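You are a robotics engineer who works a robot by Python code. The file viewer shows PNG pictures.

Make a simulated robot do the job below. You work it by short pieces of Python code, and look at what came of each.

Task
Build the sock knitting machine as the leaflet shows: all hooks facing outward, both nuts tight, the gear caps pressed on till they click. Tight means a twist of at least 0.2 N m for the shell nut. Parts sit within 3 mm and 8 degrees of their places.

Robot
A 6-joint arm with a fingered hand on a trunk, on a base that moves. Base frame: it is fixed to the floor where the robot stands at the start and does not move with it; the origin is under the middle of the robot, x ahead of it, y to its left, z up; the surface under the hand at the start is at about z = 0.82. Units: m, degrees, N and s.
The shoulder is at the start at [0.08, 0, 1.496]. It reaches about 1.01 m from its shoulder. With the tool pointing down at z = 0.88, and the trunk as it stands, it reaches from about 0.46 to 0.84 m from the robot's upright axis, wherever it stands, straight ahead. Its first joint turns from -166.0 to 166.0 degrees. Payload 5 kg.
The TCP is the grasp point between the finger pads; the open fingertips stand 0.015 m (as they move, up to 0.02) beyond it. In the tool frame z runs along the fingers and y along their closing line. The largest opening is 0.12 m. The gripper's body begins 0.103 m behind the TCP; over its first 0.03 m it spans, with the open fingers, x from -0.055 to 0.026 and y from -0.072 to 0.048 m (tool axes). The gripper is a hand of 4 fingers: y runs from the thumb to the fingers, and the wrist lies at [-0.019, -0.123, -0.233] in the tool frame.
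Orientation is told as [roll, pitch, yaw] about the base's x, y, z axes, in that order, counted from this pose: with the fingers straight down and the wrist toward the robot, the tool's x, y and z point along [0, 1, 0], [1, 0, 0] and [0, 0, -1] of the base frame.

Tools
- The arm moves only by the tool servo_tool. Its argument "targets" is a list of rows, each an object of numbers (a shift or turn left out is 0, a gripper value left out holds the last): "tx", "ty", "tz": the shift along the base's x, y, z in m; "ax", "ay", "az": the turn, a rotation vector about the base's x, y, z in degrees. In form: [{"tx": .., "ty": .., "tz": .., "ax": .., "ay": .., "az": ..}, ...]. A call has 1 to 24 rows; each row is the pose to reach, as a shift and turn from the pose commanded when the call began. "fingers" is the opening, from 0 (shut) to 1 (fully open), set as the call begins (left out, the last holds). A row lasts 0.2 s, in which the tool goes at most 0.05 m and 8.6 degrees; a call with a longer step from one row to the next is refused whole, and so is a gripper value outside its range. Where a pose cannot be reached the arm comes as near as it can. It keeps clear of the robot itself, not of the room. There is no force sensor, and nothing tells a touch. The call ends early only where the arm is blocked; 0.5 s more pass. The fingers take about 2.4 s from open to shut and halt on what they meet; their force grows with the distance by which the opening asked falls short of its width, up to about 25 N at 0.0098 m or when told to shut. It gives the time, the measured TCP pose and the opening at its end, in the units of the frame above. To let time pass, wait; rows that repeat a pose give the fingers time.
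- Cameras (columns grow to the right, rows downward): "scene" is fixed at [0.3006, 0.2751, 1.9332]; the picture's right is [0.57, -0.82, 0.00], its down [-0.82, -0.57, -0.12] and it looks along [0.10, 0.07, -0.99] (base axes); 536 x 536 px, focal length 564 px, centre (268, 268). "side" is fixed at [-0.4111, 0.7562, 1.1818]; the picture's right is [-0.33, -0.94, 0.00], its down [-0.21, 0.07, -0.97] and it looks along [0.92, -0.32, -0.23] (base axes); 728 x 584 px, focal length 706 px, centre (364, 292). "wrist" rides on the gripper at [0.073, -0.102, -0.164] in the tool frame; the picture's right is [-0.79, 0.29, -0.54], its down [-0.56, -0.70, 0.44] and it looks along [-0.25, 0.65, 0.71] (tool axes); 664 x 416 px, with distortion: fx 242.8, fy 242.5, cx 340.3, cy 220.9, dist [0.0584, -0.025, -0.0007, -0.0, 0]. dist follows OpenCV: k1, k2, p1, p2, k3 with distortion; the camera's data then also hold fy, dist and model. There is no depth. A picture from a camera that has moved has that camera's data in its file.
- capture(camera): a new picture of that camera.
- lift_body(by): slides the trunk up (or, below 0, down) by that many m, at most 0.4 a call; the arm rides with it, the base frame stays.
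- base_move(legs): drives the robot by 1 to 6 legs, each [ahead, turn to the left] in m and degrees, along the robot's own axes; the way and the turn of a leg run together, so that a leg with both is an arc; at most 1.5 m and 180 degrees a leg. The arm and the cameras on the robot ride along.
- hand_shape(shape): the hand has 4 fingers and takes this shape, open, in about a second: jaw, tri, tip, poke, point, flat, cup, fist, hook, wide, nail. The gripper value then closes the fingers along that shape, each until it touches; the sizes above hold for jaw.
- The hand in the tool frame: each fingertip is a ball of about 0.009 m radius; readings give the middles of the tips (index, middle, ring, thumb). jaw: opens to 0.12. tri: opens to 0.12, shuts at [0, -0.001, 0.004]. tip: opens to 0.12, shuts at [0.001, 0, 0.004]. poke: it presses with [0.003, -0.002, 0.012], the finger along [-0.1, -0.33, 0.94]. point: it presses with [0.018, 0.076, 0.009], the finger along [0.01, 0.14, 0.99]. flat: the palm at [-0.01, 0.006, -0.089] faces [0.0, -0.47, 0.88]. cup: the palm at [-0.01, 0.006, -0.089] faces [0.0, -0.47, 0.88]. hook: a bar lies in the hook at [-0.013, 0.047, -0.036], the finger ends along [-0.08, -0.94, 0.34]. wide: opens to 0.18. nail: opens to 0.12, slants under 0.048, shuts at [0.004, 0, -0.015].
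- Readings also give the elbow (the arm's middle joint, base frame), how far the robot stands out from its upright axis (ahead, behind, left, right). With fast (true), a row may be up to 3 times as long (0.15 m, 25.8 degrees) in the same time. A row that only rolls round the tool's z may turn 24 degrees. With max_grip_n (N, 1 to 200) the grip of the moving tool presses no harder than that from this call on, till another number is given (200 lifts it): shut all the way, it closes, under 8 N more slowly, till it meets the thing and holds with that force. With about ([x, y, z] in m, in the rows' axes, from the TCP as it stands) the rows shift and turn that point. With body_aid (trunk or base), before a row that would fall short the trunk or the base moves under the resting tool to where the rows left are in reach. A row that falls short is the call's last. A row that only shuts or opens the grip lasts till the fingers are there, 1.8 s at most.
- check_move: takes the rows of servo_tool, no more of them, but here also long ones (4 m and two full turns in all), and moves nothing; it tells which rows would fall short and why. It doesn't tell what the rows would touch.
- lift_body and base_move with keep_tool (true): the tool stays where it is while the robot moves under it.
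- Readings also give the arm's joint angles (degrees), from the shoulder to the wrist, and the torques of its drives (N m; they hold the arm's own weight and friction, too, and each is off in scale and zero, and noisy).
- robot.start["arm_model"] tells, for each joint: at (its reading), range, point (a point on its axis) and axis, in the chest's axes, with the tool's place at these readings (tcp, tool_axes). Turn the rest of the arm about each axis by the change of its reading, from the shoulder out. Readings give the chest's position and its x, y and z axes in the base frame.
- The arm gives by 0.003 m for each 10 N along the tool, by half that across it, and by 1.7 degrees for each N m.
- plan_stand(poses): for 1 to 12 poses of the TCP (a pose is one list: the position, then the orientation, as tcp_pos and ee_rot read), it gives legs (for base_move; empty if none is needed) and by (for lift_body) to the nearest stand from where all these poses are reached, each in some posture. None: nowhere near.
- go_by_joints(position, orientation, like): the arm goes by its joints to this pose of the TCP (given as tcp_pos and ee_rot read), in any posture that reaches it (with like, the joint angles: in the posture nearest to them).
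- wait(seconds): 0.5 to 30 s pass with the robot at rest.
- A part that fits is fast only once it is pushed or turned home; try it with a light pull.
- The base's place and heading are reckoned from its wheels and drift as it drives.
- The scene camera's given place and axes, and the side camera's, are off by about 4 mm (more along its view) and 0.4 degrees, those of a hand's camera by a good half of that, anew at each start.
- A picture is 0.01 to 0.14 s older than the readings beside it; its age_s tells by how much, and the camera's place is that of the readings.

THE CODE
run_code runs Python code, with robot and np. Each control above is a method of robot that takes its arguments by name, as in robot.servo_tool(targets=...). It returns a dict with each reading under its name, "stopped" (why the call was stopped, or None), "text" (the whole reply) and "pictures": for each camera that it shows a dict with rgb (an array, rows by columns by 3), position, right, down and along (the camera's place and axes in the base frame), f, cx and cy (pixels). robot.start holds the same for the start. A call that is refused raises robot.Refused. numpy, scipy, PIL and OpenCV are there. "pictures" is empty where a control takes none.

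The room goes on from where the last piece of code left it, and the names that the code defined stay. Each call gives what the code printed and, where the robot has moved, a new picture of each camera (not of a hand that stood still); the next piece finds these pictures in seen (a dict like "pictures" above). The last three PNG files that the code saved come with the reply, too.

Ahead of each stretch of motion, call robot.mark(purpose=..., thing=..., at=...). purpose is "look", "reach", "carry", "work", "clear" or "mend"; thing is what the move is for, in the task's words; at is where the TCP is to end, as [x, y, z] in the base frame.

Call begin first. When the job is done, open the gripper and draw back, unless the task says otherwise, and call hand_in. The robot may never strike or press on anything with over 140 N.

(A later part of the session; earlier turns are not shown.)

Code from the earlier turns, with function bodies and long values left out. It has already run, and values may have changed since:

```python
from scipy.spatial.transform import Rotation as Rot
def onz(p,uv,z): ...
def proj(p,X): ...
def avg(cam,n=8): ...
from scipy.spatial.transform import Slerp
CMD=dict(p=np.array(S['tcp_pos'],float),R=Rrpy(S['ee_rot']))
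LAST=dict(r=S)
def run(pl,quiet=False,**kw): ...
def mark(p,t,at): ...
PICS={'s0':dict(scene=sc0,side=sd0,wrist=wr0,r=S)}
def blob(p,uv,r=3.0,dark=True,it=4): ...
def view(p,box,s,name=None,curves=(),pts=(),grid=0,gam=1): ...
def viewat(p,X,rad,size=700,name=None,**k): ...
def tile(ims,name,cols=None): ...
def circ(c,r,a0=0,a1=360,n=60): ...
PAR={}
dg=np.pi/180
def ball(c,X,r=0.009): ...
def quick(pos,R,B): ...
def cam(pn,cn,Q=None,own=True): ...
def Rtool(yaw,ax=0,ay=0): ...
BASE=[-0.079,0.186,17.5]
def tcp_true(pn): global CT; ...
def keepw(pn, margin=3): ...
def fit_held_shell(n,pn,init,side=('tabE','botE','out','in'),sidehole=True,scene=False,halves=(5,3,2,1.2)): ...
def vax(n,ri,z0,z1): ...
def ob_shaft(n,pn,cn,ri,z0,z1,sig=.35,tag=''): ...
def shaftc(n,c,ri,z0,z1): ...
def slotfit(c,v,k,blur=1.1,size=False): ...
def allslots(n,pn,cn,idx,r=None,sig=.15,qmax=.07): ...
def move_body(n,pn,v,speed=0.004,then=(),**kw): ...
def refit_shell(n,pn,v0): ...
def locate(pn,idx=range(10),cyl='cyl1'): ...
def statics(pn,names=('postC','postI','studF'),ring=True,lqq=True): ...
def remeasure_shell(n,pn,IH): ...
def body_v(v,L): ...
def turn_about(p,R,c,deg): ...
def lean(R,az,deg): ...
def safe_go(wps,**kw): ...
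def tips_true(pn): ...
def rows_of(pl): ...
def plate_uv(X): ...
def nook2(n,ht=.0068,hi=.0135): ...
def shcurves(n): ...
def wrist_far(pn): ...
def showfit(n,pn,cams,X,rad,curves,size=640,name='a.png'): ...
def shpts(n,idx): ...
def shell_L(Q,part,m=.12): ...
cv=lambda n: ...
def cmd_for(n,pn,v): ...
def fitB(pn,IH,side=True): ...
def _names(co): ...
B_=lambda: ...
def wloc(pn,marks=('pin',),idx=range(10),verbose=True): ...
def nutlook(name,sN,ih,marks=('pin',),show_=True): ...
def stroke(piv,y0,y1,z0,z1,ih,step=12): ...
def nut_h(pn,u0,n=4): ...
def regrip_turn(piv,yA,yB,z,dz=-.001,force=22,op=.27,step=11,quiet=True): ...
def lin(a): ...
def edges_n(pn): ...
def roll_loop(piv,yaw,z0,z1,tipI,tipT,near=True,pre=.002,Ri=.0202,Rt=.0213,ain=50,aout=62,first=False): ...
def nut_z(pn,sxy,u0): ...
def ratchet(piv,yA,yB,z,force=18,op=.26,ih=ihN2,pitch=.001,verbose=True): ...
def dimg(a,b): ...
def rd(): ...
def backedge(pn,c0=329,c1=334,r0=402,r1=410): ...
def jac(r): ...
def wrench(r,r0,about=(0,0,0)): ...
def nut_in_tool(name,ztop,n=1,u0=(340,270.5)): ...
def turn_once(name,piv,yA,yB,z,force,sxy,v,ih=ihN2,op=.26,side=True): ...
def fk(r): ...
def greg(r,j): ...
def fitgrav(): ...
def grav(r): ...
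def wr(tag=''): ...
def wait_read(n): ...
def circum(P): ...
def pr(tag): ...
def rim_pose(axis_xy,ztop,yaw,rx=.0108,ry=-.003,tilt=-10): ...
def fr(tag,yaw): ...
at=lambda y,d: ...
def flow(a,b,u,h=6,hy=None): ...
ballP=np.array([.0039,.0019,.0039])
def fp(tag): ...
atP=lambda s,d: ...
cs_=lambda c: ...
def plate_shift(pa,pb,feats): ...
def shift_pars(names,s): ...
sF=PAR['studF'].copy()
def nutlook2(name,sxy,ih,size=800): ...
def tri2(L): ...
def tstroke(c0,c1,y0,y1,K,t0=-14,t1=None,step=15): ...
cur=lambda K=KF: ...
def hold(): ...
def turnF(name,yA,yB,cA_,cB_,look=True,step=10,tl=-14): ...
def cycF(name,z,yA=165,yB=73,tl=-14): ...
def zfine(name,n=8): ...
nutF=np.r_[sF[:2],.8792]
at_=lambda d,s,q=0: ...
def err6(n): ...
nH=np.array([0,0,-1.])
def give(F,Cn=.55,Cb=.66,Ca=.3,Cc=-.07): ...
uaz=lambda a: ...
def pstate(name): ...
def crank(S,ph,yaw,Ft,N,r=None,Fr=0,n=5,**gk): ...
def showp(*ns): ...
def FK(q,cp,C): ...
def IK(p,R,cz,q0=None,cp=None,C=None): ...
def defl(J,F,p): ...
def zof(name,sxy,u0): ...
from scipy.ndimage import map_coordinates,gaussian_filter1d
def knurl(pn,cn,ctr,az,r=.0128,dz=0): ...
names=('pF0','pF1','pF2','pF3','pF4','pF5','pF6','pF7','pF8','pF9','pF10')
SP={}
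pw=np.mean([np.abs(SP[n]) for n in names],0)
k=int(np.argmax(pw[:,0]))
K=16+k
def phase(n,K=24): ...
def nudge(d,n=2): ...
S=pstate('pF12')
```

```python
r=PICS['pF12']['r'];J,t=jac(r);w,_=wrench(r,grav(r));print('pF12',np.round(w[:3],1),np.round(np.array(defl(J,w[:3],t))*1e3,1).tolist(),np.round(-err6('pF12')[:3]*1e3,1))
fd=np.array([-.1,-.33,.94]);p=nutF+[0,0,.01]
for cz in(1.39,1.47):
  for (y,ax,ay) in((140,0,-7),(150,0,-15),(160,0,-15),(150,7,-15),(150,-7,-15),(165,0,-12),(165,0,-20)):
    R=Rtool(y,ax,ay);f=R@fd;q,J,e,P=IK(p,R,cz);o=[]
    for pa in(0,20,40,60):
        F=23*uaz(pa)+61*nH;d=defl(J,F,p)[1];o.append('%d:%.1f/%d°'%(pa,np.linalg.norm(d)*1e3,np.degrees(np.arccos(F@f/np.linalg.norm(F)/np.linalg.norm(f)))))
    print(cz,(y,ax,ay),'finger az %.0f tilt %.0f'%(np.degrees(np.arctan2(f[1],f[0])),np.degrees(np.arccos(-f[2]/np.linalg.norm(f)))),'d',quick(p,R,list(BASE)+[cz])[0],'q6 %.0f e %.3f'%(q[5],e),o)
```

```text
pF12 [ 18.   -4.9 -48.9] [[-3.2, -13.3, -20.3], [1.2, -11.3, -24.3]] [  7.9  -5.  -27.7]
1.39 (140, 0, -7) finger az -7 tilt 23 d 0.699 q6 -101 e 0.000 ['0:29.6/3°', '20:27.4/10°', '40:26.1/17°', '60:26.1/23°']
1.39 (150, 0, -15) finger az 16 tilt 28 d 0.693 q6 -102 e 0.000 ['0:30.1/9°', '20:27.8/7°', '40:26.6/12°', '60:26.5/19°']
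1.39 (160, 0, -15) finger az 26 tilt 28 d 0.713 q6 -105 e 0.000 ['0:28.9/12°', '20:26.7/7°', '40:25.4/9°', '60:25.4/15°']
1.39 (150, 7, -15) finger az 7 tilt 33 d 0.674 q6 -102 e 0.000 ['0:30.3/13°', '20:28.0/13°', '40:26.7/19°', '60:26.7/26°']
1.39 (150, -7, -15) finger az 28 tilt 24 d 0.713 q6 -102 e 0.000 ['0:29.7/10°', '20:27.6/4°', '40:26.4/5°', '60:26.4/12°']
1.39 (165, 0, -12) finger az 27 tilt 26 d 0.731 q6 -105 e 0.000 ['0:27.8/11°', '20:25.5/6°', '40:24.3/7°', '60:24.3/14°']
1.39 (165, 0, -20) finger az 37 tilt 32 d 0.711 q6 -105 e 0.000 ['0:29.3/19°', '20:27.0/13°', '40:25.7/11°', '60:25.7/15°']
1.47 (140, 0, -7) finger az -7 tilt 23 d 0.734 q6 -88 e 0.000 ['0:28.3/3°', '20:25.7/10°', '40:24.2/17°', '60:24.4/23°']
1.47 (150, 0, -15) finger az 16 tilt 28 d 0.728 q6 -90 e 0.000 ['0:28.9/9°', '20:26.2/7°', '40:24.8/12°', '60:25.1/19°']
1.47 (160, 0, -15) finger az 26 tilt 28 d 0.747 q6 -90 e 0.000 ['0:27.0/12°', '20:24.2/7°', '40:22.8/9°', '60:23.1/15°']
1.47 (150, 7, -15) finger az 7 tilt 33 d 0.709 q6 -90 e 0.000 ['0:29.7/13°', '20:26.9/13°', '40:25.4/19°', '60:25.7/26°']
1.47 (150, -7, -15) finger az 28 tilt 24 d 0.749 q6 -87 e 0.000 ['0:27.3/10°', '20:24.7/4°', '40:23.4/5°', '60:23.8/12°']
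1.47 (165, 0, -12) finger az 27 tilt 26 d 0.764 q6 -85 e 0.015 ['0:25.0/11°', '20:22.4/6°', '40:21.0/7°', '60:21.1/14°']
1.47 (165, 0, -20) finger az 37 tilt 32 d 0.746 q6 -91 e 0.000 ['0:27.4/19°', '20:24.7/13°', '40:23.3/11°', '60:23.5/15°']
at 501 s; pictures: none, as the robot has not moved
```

```python
def crank2(S,ph,Rend,Ft,N,r=None,Fr=0,n=5,**gk):
    r=r or S['r'];out=[];sl=Slerp([0,1],Rot.from_matrix([CMD['R'],Rend]))
    for s in np.arange(1,n+1)/n:
        a=S['ph']+(ph-S['ph'])*s;B=uaz(a)*(S['r']+(r-S['r'])*s);B[2]=S['B'][2]
        ft=S['F']@uaz(S['ph']-90)*(1-s)+Ft*s;fr=S['F']@uaz(S['ph'])*(1-s)+Fr*s;nn=S['F']@nH*(1-s)+N*s
        R=sl(s).as_matrix();out.append((S['Bc']+B-S['B']+give(ft*uaz(a-90)+fr*uaz(a)+nn*nH,**gk)-give(S['F'],**gk)-R@ballP,R))
    return out
R_=CMD['R'].copy();Bc=S['Bc'];Bfree=Bc+err6('pF12')[:3]
RP3=Rtool(160,0,-15);B2=nutF+uaz(150)*.0110+[0,0,.0115]-np.array([.0008,-.0012,.0005])
pl=[(Bc+(Bfree-Bc)*s-R_@ballP,R_) for s in(.3,.65,1)]
n=5;sl=Slerp([0,1],Rot.from_matrix([R_,RP3]))
for s in np.arange(1,n+1)/n:
    R=sl(s).as_matrix();pl.append((Bfree+(B2-Bfree)*s**1.3+[0,0,.006*np.sin(np.pi*s**.6)]-R@ballP,R))
mark('work','far nut',pl[-1][0])
run(pl,quiet=True);off=2.5*.3*(np.array(LAST['r']['joint torques'])-np.array(grav(LAST['r'])['joint torques']))
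S=pstate('pF13');print(phase('pF13'));showp('pF12','pF13')
```

```text
pF13 t 503.3 yaw 159 ball az 155 r 10.9 z 11.7 F tan -0.1 rad 0.1 N -0.5 T -0.002 |err| 1.5 err a,b,n [-0.2  1.5  0.2] hole [0.2 0.4]
(np.float64(6.7), np.float64(8.3), [319.13, 281.63])
at 503 s; pictures: scene, wrist, side, a.png
```

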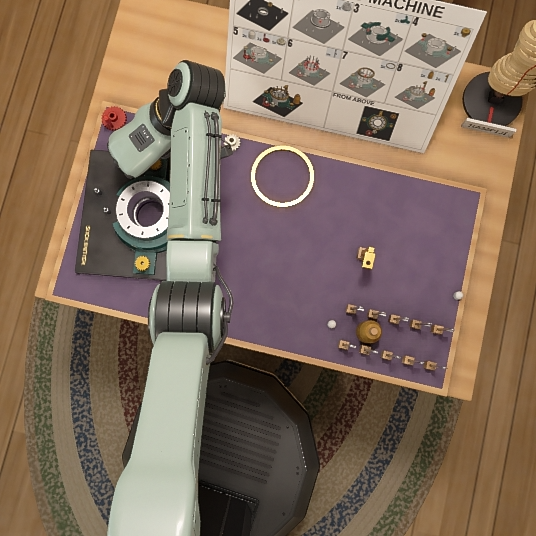

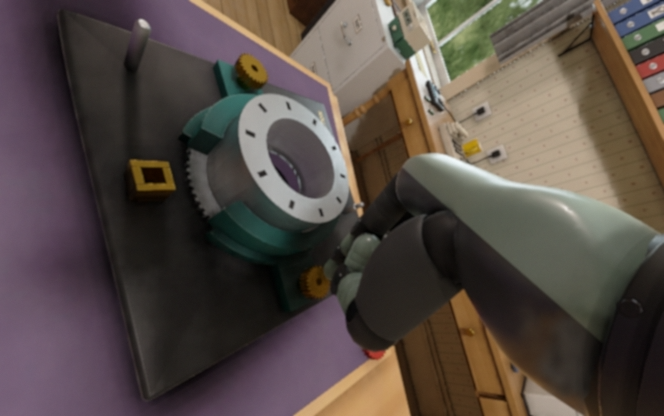

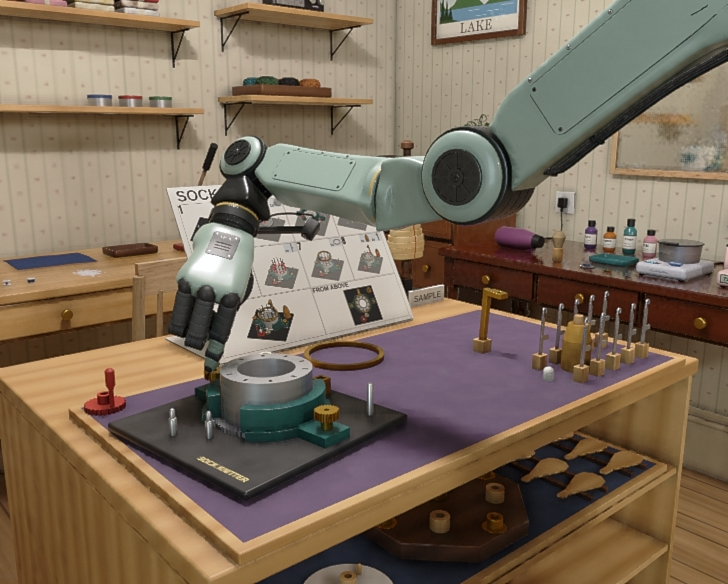

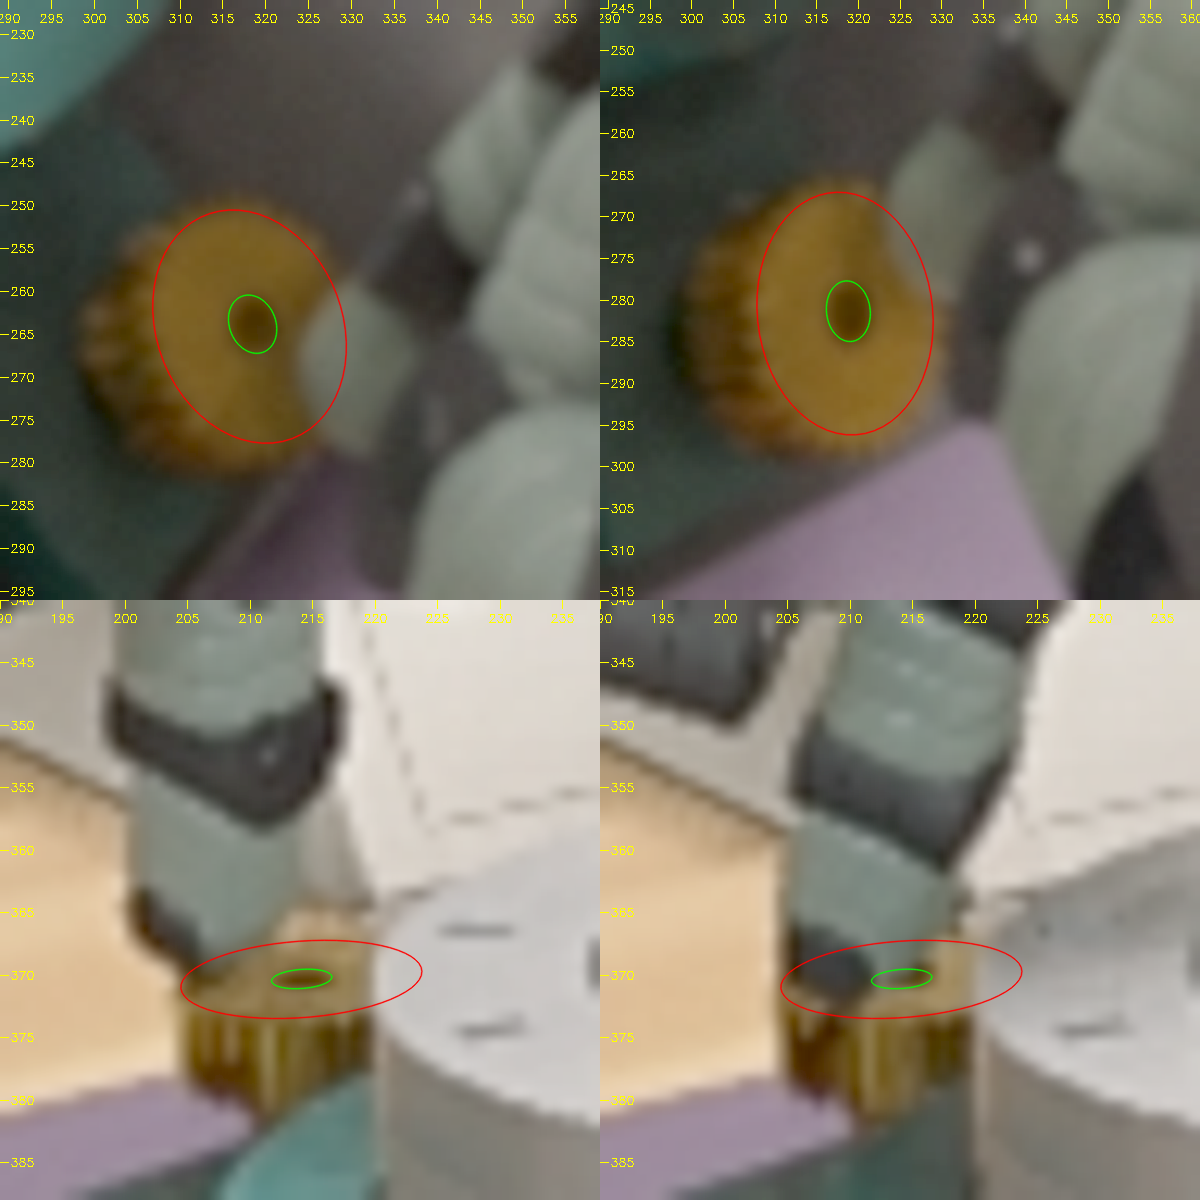

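```python
S0=dict(S);B=uaz(155)*.0109;B[2]=.0098
S0['Bc']=S['Bc']+B-S['B'];S0['B']=B;S0['r']=.0109;S0['ph']=155;S0['F']=np.zeros(3)
GK=dict(Cn=.53,Cb=.55,Ca=.3,Cc=-.02)
run([(S0['Bc']-RP3@ballP,RP3)]+crank2(S0,150,RP3,11,40,n=4,**GK),quiet=True);S=pstate('pF14');print(phase('pF14'),LAST['r']['joint torques']);showp('pF13','pF14')
```

```text
pF14 t 504.8 yaw 160 ball az 142 r 13.5 z 4.8 F tan 6.4 rad -4.1 N 34.0 T 0.087 |err| 15.8 err a,b,n [ -2.2  -0.3 -15.6] hole [0.2 0.1]
(np.float64(3.3), np.float64(7.4), [321.4, 280.57]) [1.4, 10.18, 0.67, 0.99, -3.56, 2.32, -0.26]
at 505 s; pictures: scene, wrist, side, a.png
```

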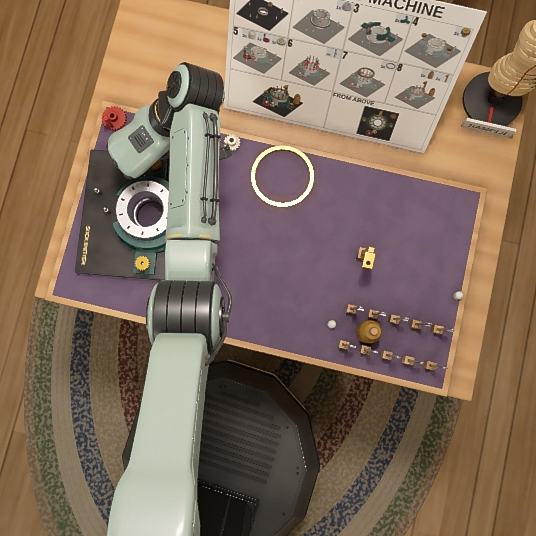

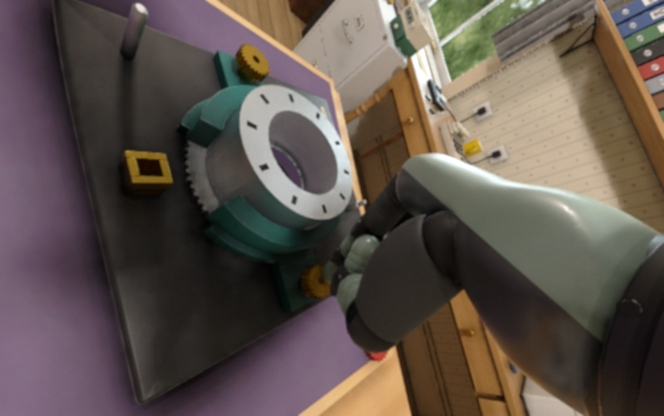

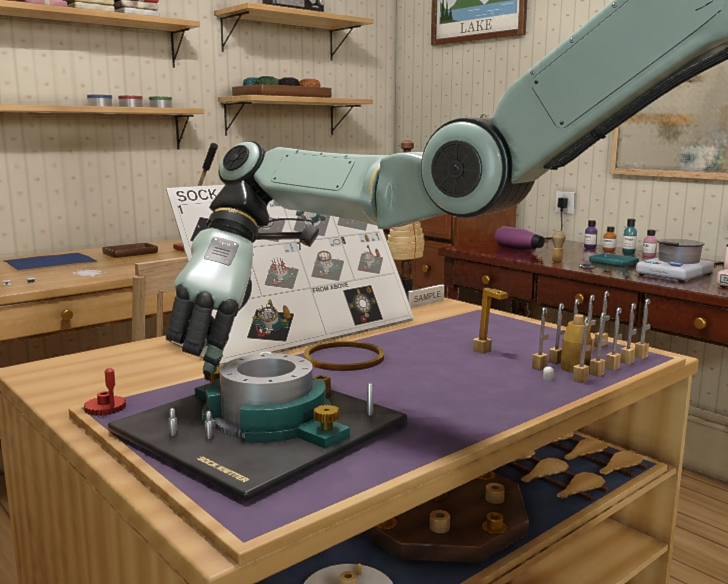

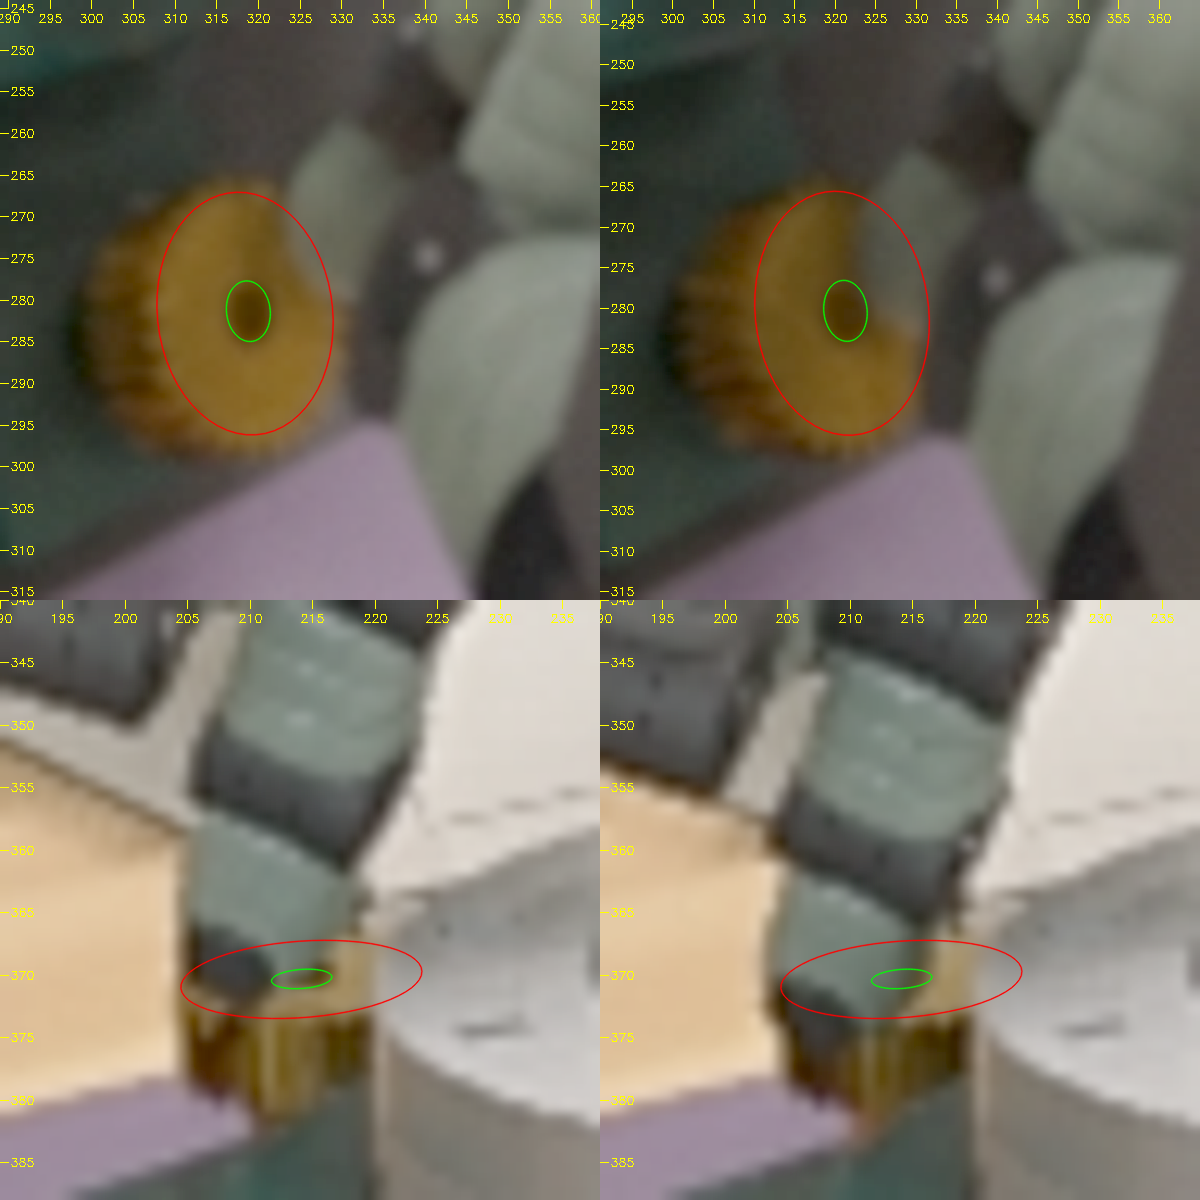

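```python
print(LAST['r']['fingertips'],PICS['pF13']['r']['fingertips'])
ims=[]
for n in('pF13','pF14'):
    p,R=tcp_true(n);bl=p+R@np.array(PICS[n]['r']['fingertips'][0]);print(n,np.round((bl-nutF)*1e3,1))
    if n=='pF14': PICS[n]['side']=avg('side',5);PICS[n]['wrist']['rgb']=avg('wrist',5)['rgb']
    for c_ in('wrist','side'): ims.append(viewat(cam(n,c_),nutF+[0,0,.008],.04,800,gam=.55,grid=5,curves=[circ(nutF,.0135),circ(nutF,.003),ball(cam(n,c_),bl,.009)]))
tile(ims,'a.png',2)
```

```text
[[0.0038, -0.0026, 0.0029], [-0.0122, -0.0036, -0.0562], [-0.033, -0.0086, -0.0653], [0.0081, -0.0044, -0.0488]] [[0.0036, 0.0008, 0.0042], [-0.0122, -0.0036, -0.0562], [-0.033, -0.0086, -0.0653], [0.0081, -0.0044, -0.0488]]
pF13 [-8.5  5.  11.5]
pF14 [-6.3  6.7  5.8]
at 505 s; pictures: a.png
```

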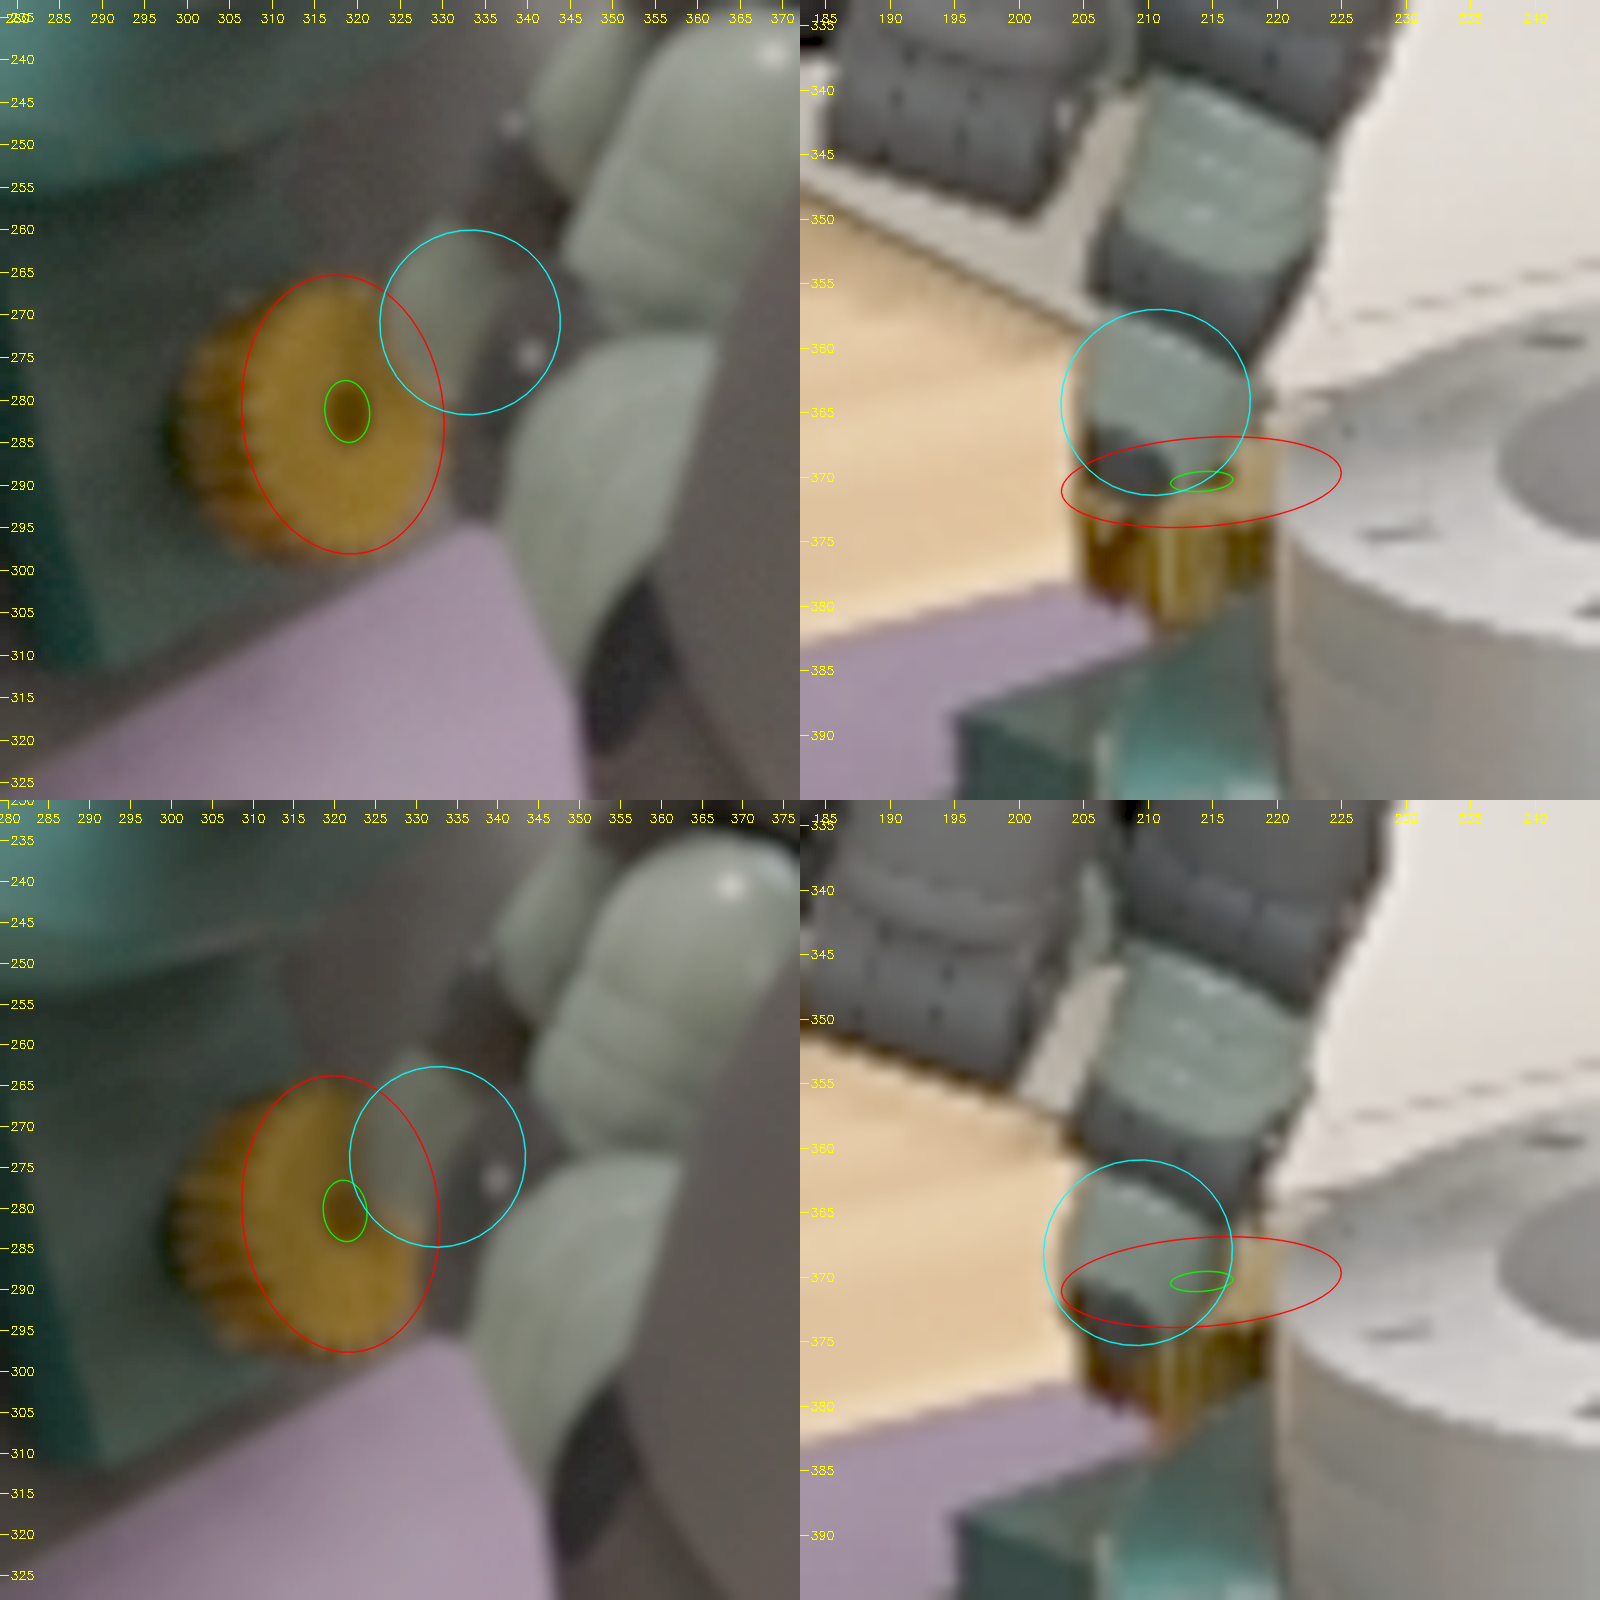

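```python
def pstate2(name):
    S=pstate(name);r=LAST['r'];p,R=tcp_true(name);B=p+R@np.array(r['fingertips'][0])-nutF-[.0002,.0003,0];F=S['F']
    print('   by encoders: az %.0f r %.1f z %.1f'%(np.degrees(np.arctan2(B[1],B[0])),np.hypot(*B[:2])*1e3,B[2]*1e3),'F lat %.1f at %.0f'%(np.hypot(*F[:2]),np.degrees(np.arctan2(F[1],F[0]))),'T %.3f'%-np.cross(B,F)[2],np.round(np.array(r['fingertips'][0])*1e3,1),phase(name),r['joint torques'])
    return S
nudge(uaz(43)*5.5+uaz(133)*.7+[0,0,-7.5],3);S=pstate2('pF15');showp('pF14','pF15')
```

```text
pF15 t 505.9 yaw 160 ball az 124 r 14.1 z 4.4 F tan 9.2 rad -0.3 N 46.3 T 0.129 |err| 23.7 err a,b,n [ -2.5  -0.8 -23.6] hole [0.6 0.5]
   by encoders: az 107 r 11.5 z 6.1 F lat 9.2 at 32 T 0.102 [ 2.9 -2.4  2.4] (np.float64(3.5), np.float64(6.5), [318.96, 276.1]) [0.89, 2.96, 0.96, -2.21, -4.56, 3.17, -0.42]
at 506 s; pictures: scene, wrist, side, a.png
```

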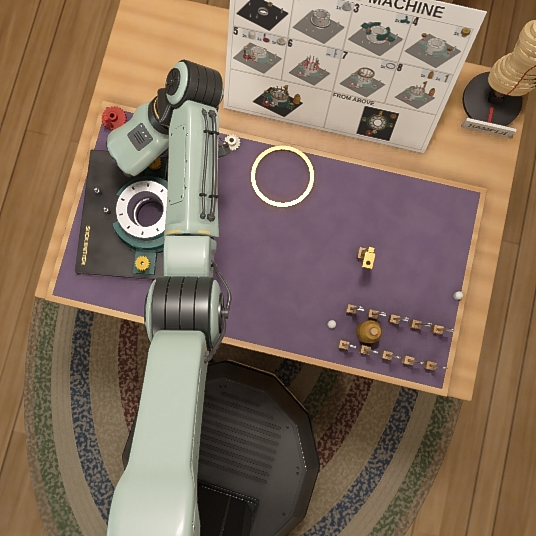

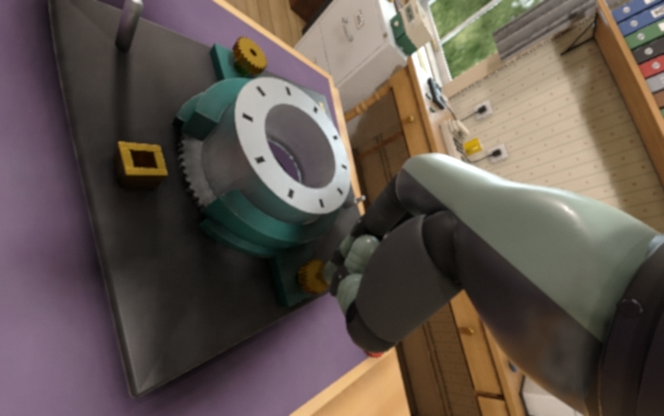

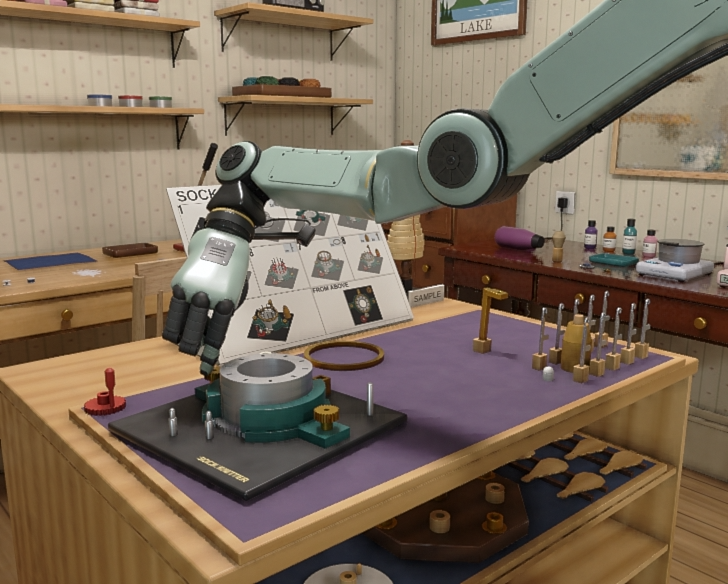

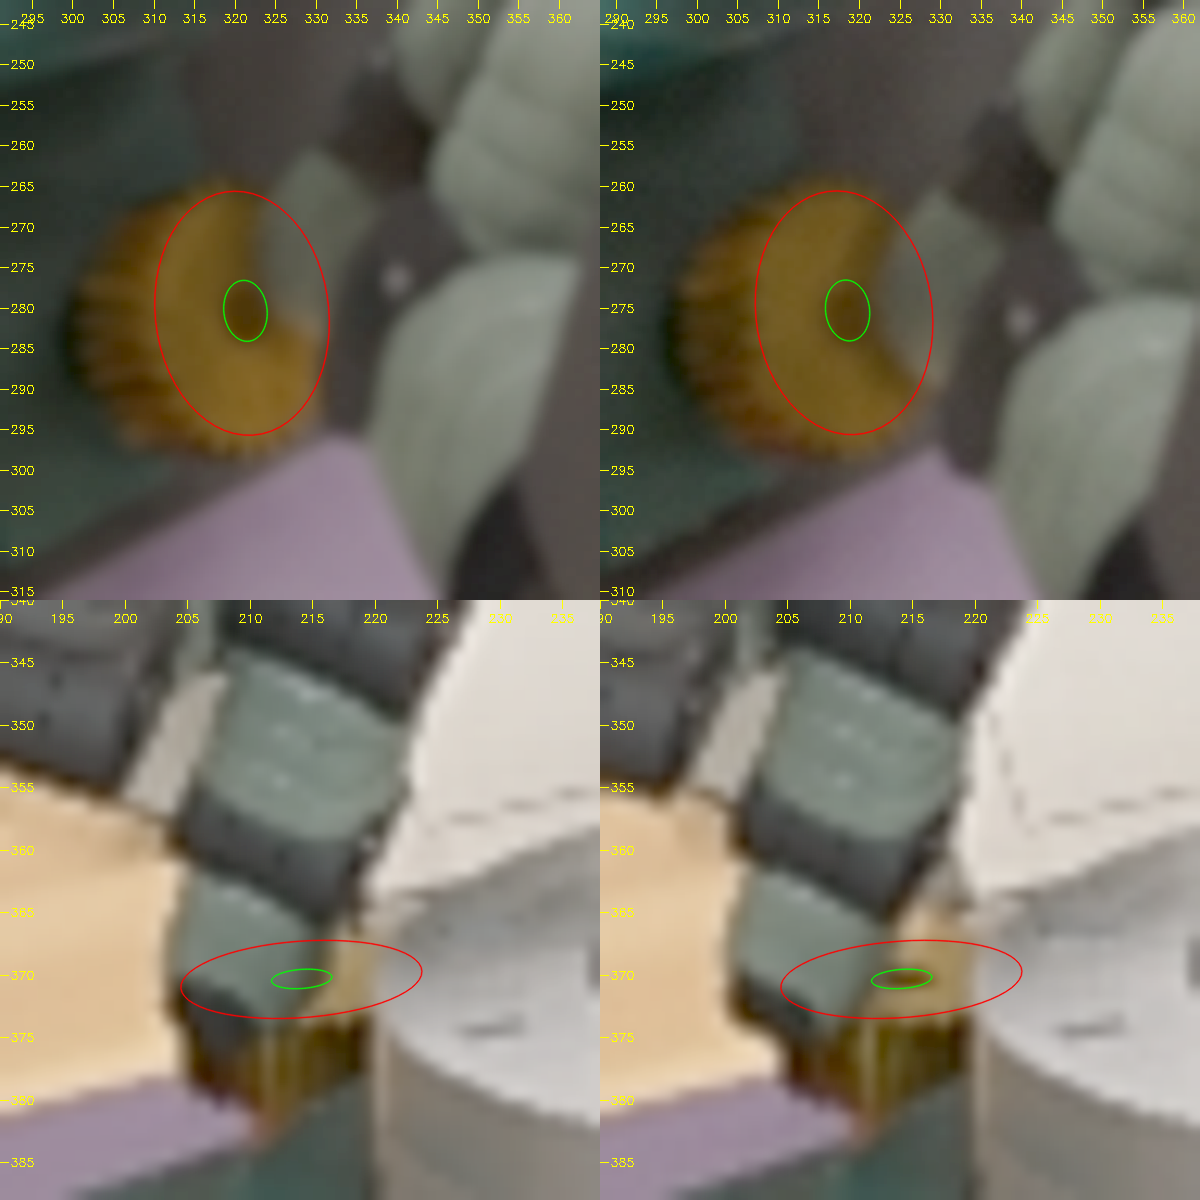

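```python
def phase2(n,z,K=24,half=55,ao=0):
    if 'w_'+n not in PAR: wloc(n,(),verbose=False)
    c=cam(n,'wrist');nf=np.r_[sF[:2],z];u=blob(c,proj(c,nf),3);nw=onz(c,u,z);d=c['position']-nw;a0=np.degrees(np.arctan2(d[1],d[0]))+ao
    az=np.arange(a0-half,a0+half,1.);win=np.hanning(len(az));zz=np.sum(knurl(n,'wrist',nw,az)*win*np.exp(-1j*K*az*dg))/win.sum()
    return round(float(abs(zz)),1),round(float((-np.angle(zz)/K/dg)%(360/K)),1)
for i in range(2,16): print(i,phase2('F%d'%i,.8829-.000245*(i-1),half=45,ao=-20),end='; ')
print();print(phase2('F16a',.8792,half=45,ao=-20),phase2('F16b',.8792,half=45,ao=-20))
for n in ['pF%d'%i for i in range(16)]: print(n,phase2(n,.8792,half=45,ao=-20),phase2(n,.8792,half=45,ao=20),end='; ')
ns=['F%d'%i for i in (13,14,15)]+['F16a','F16b','pF7','pF9','pF10','pF12','pF13','pF14','pF15']
tile([view(PICS[n]['side'],(202,365,224,384),22,gam=.6) for n in ns],'a.png',4)
```

```text
2 (5.8, 6.3); 3 (6.1, 4.2); 4 (6.2, 2.6); 5 (6.9, 4.7); 6 (6.4, 4.4); 7 (6.7, 3.2); 8 (6.7, 5.0); 9 (5.6, 4.9); 10 (7.2, 5.6); 11 (7.4, 7.4); 12 (6.6, 5.6); 13 (6.0, 6.1); 14 (6.3, 5.7); 15 (6.5, 5.7); 
(5.6, 1.2) (6.2, 9.2)
pF0 (5.6, 10.1) (4.9, 9.0); pF1 (3.7, 11.8) (3.3, 10.1); pF2 (4.8, 11.2) (3.5, 9.6); pF3 (5.2, 6.6) (4.6, 5.9); pF4 (4.1, 5.5) (4.1, 4.1); pF5 (3.9, 8.0) (4.9, 7.7); pF6 (3.2, 10.0) (3.2, 8.7); pF7 (3.9, 9.5) (4.1, 8.8); pF8 (3.7, 10.7) (4.1, 9.1); pF9 (3.6, 7.8) (4.0, 7.2); pF10 (5.2, 9.7) (3.6, 8.8); pF11 (6.8, 7.9) (4.9, 7.0); pF12 (5.0, 9.4) (4.7, 9.3); pF13 (5.9, 8.2) (6.7, 8.4); pF14 (2.4, 8.0) (5.0, 7.7); pF15 (4.0, 6.7) (2.6, 6.1);
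at 506 s; pictures: a.png
```

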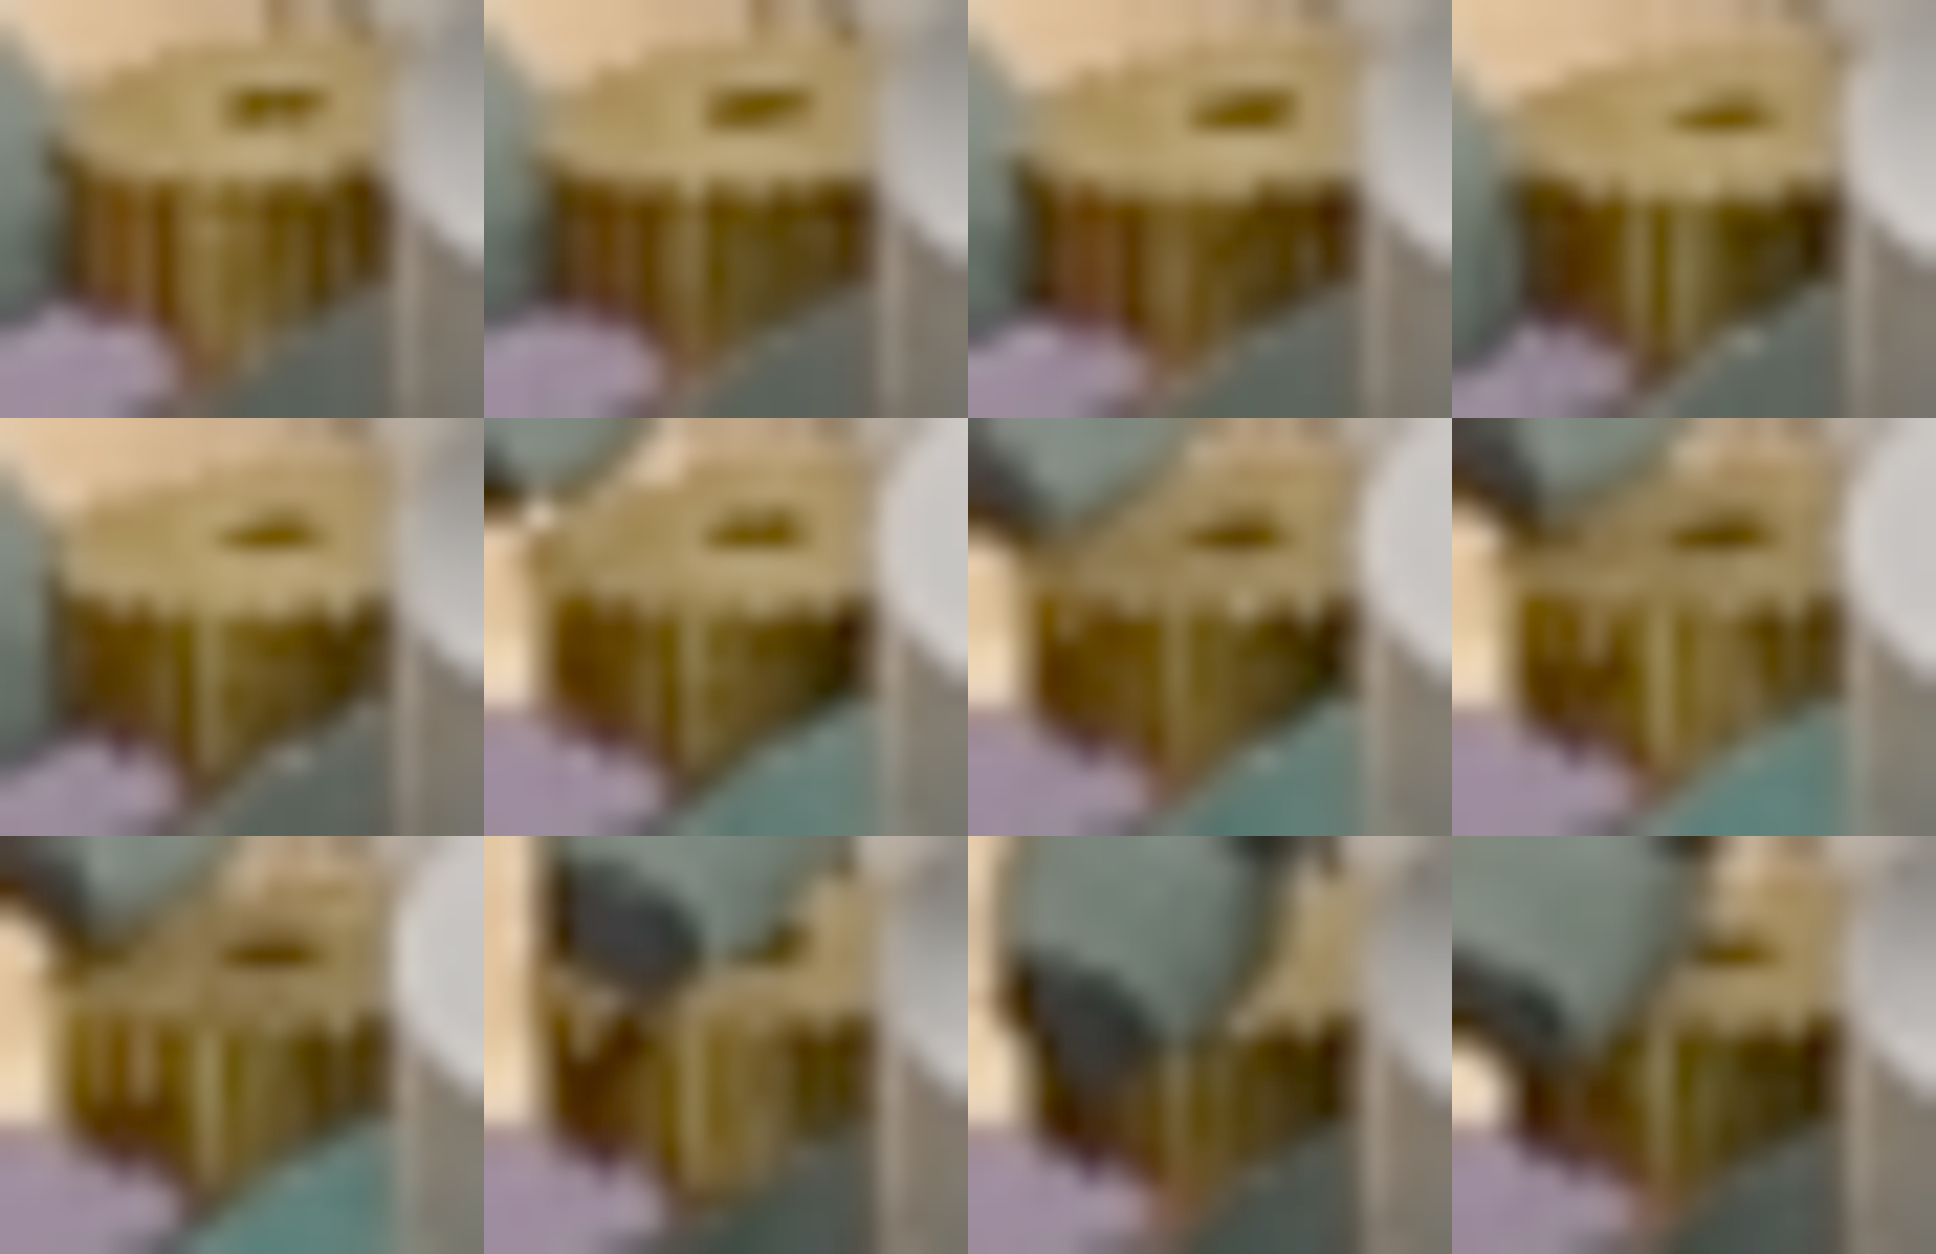

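```python
nudge(uaz(20)*3.0+[0,0,-.3],4);S=pstate2('pF16');showp('pF15','pF16')
```

```text
pF16 t 507.2 yaw 160 ball az 105 r 12.0 z 5.1 F tan 6.6 rad 5.3 N 44.7 T 0.079 |err| 24.8 err a,b,n [ -1.3   0.4 -24.8] hole [0.1 0.8]
   by encoders: az 98 r 10.8 z 6.1 F lat 8.4 at 53 T 0.064 [ 4.3 -0.2  2.8] (np.float64(4.0), np.float64(7.7), [319.11, 270.5]) [-1.21, 3.94, 0.32, -2.54, -3.57, 2.94, -0.4]
at 507 s; pictures: scene, wrist, side, a.png
```

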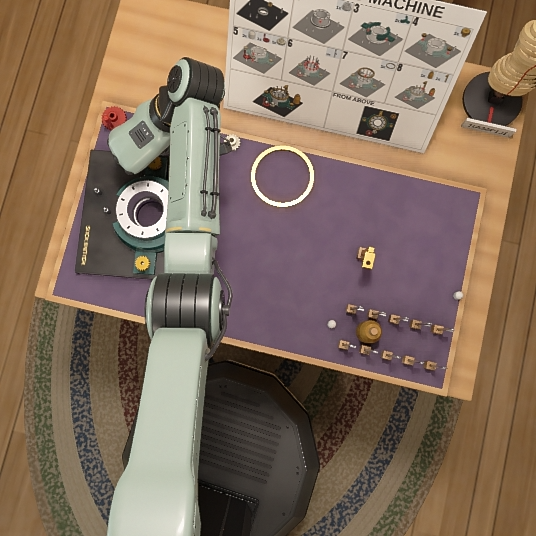

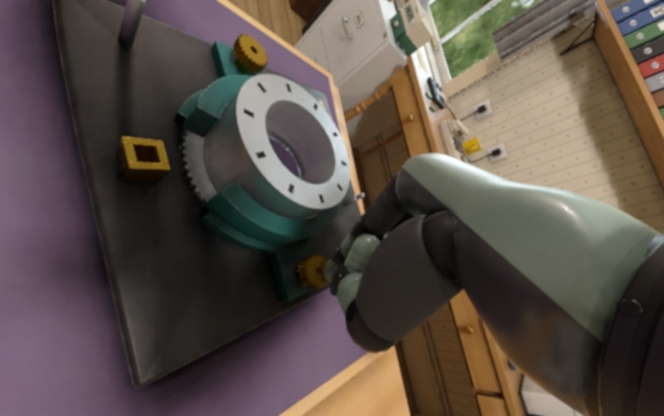

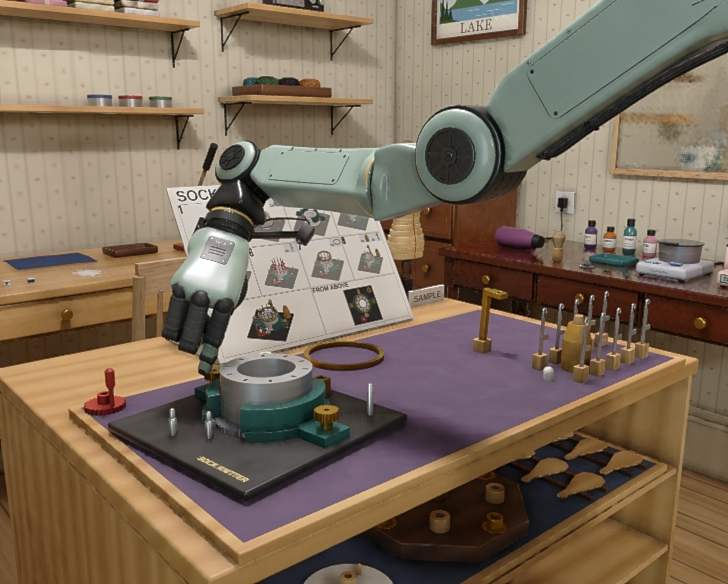

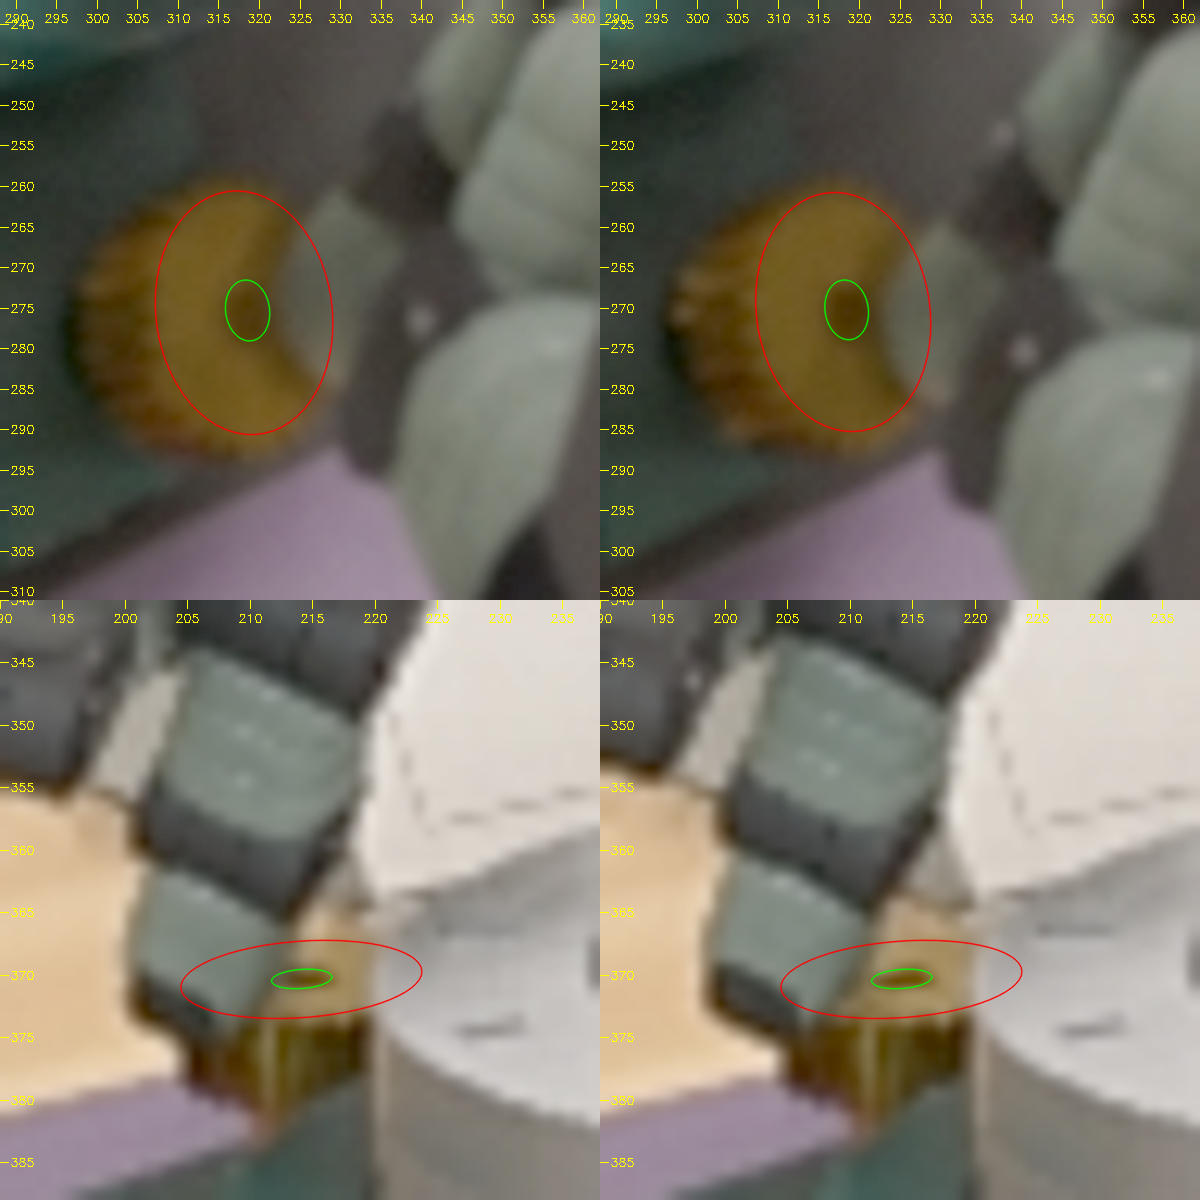

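```python
LAST['r']=robot.wait(seconds=1.5);S=pstate2('pF17');showp('pF16','pF17')
for n in('pF13','pF14','pF15','pF16','pF17'): print(n,zof(n,sF,(214.4,370.3)),zof(n,np.array([.2775,.5527]),(326.3,411.5)),PICS[n]['r']['chest position'])
```

```text
pF17 t 508.7 yaw 160 ball az 102 r 12.3 z 5.3 F tan 5.1 rad 5.3 N 45.2 T 0.062 |err| 25.0 err a,b,n [ -1.    0.4 -25. ] hole [-0.3  0.5]
   by encoders: az 98 r 10.9 z 5.1 F lat 7.3 at 58 T 0.051 [4.8 0.  3.8] (np.float64(4.4), np.float64(9.7), [318.65, 269.78]) [-1.46, 2.92, 1.19, -2.92, -3.61, 2.68, -0.28]
pF13 (array([212.03, 370.11]), 0.87947) (array([326.57, 409.74]), 0.87905) [-0.0798, 0.1861, 1.3935]
pF14 (array([214.78, 369.82]), 0.87985) (array([326.53, 409.86]), 0.87892) [-0.0842, 0.184, 1.3928]
pF15 (array([213.52, 370.42]), 0.87905) (array([326.55, 409.84]), 0.87894) [-0.0849, 0.1808, 1.3934]
pF16 (array([214.16, 370.36]), 0.87914) (array([326.56, 409.84]), 0.87894) [-0.084, 0.1816, 1.3944]
pF17 (array([214.38, 370.35]), 0.87915) (array([326.54, 409.84]), 0.87894) [-0.0838, 0.1814, 1.3944]
at 509 s; pictures: scene, wrist, side, a.png
```

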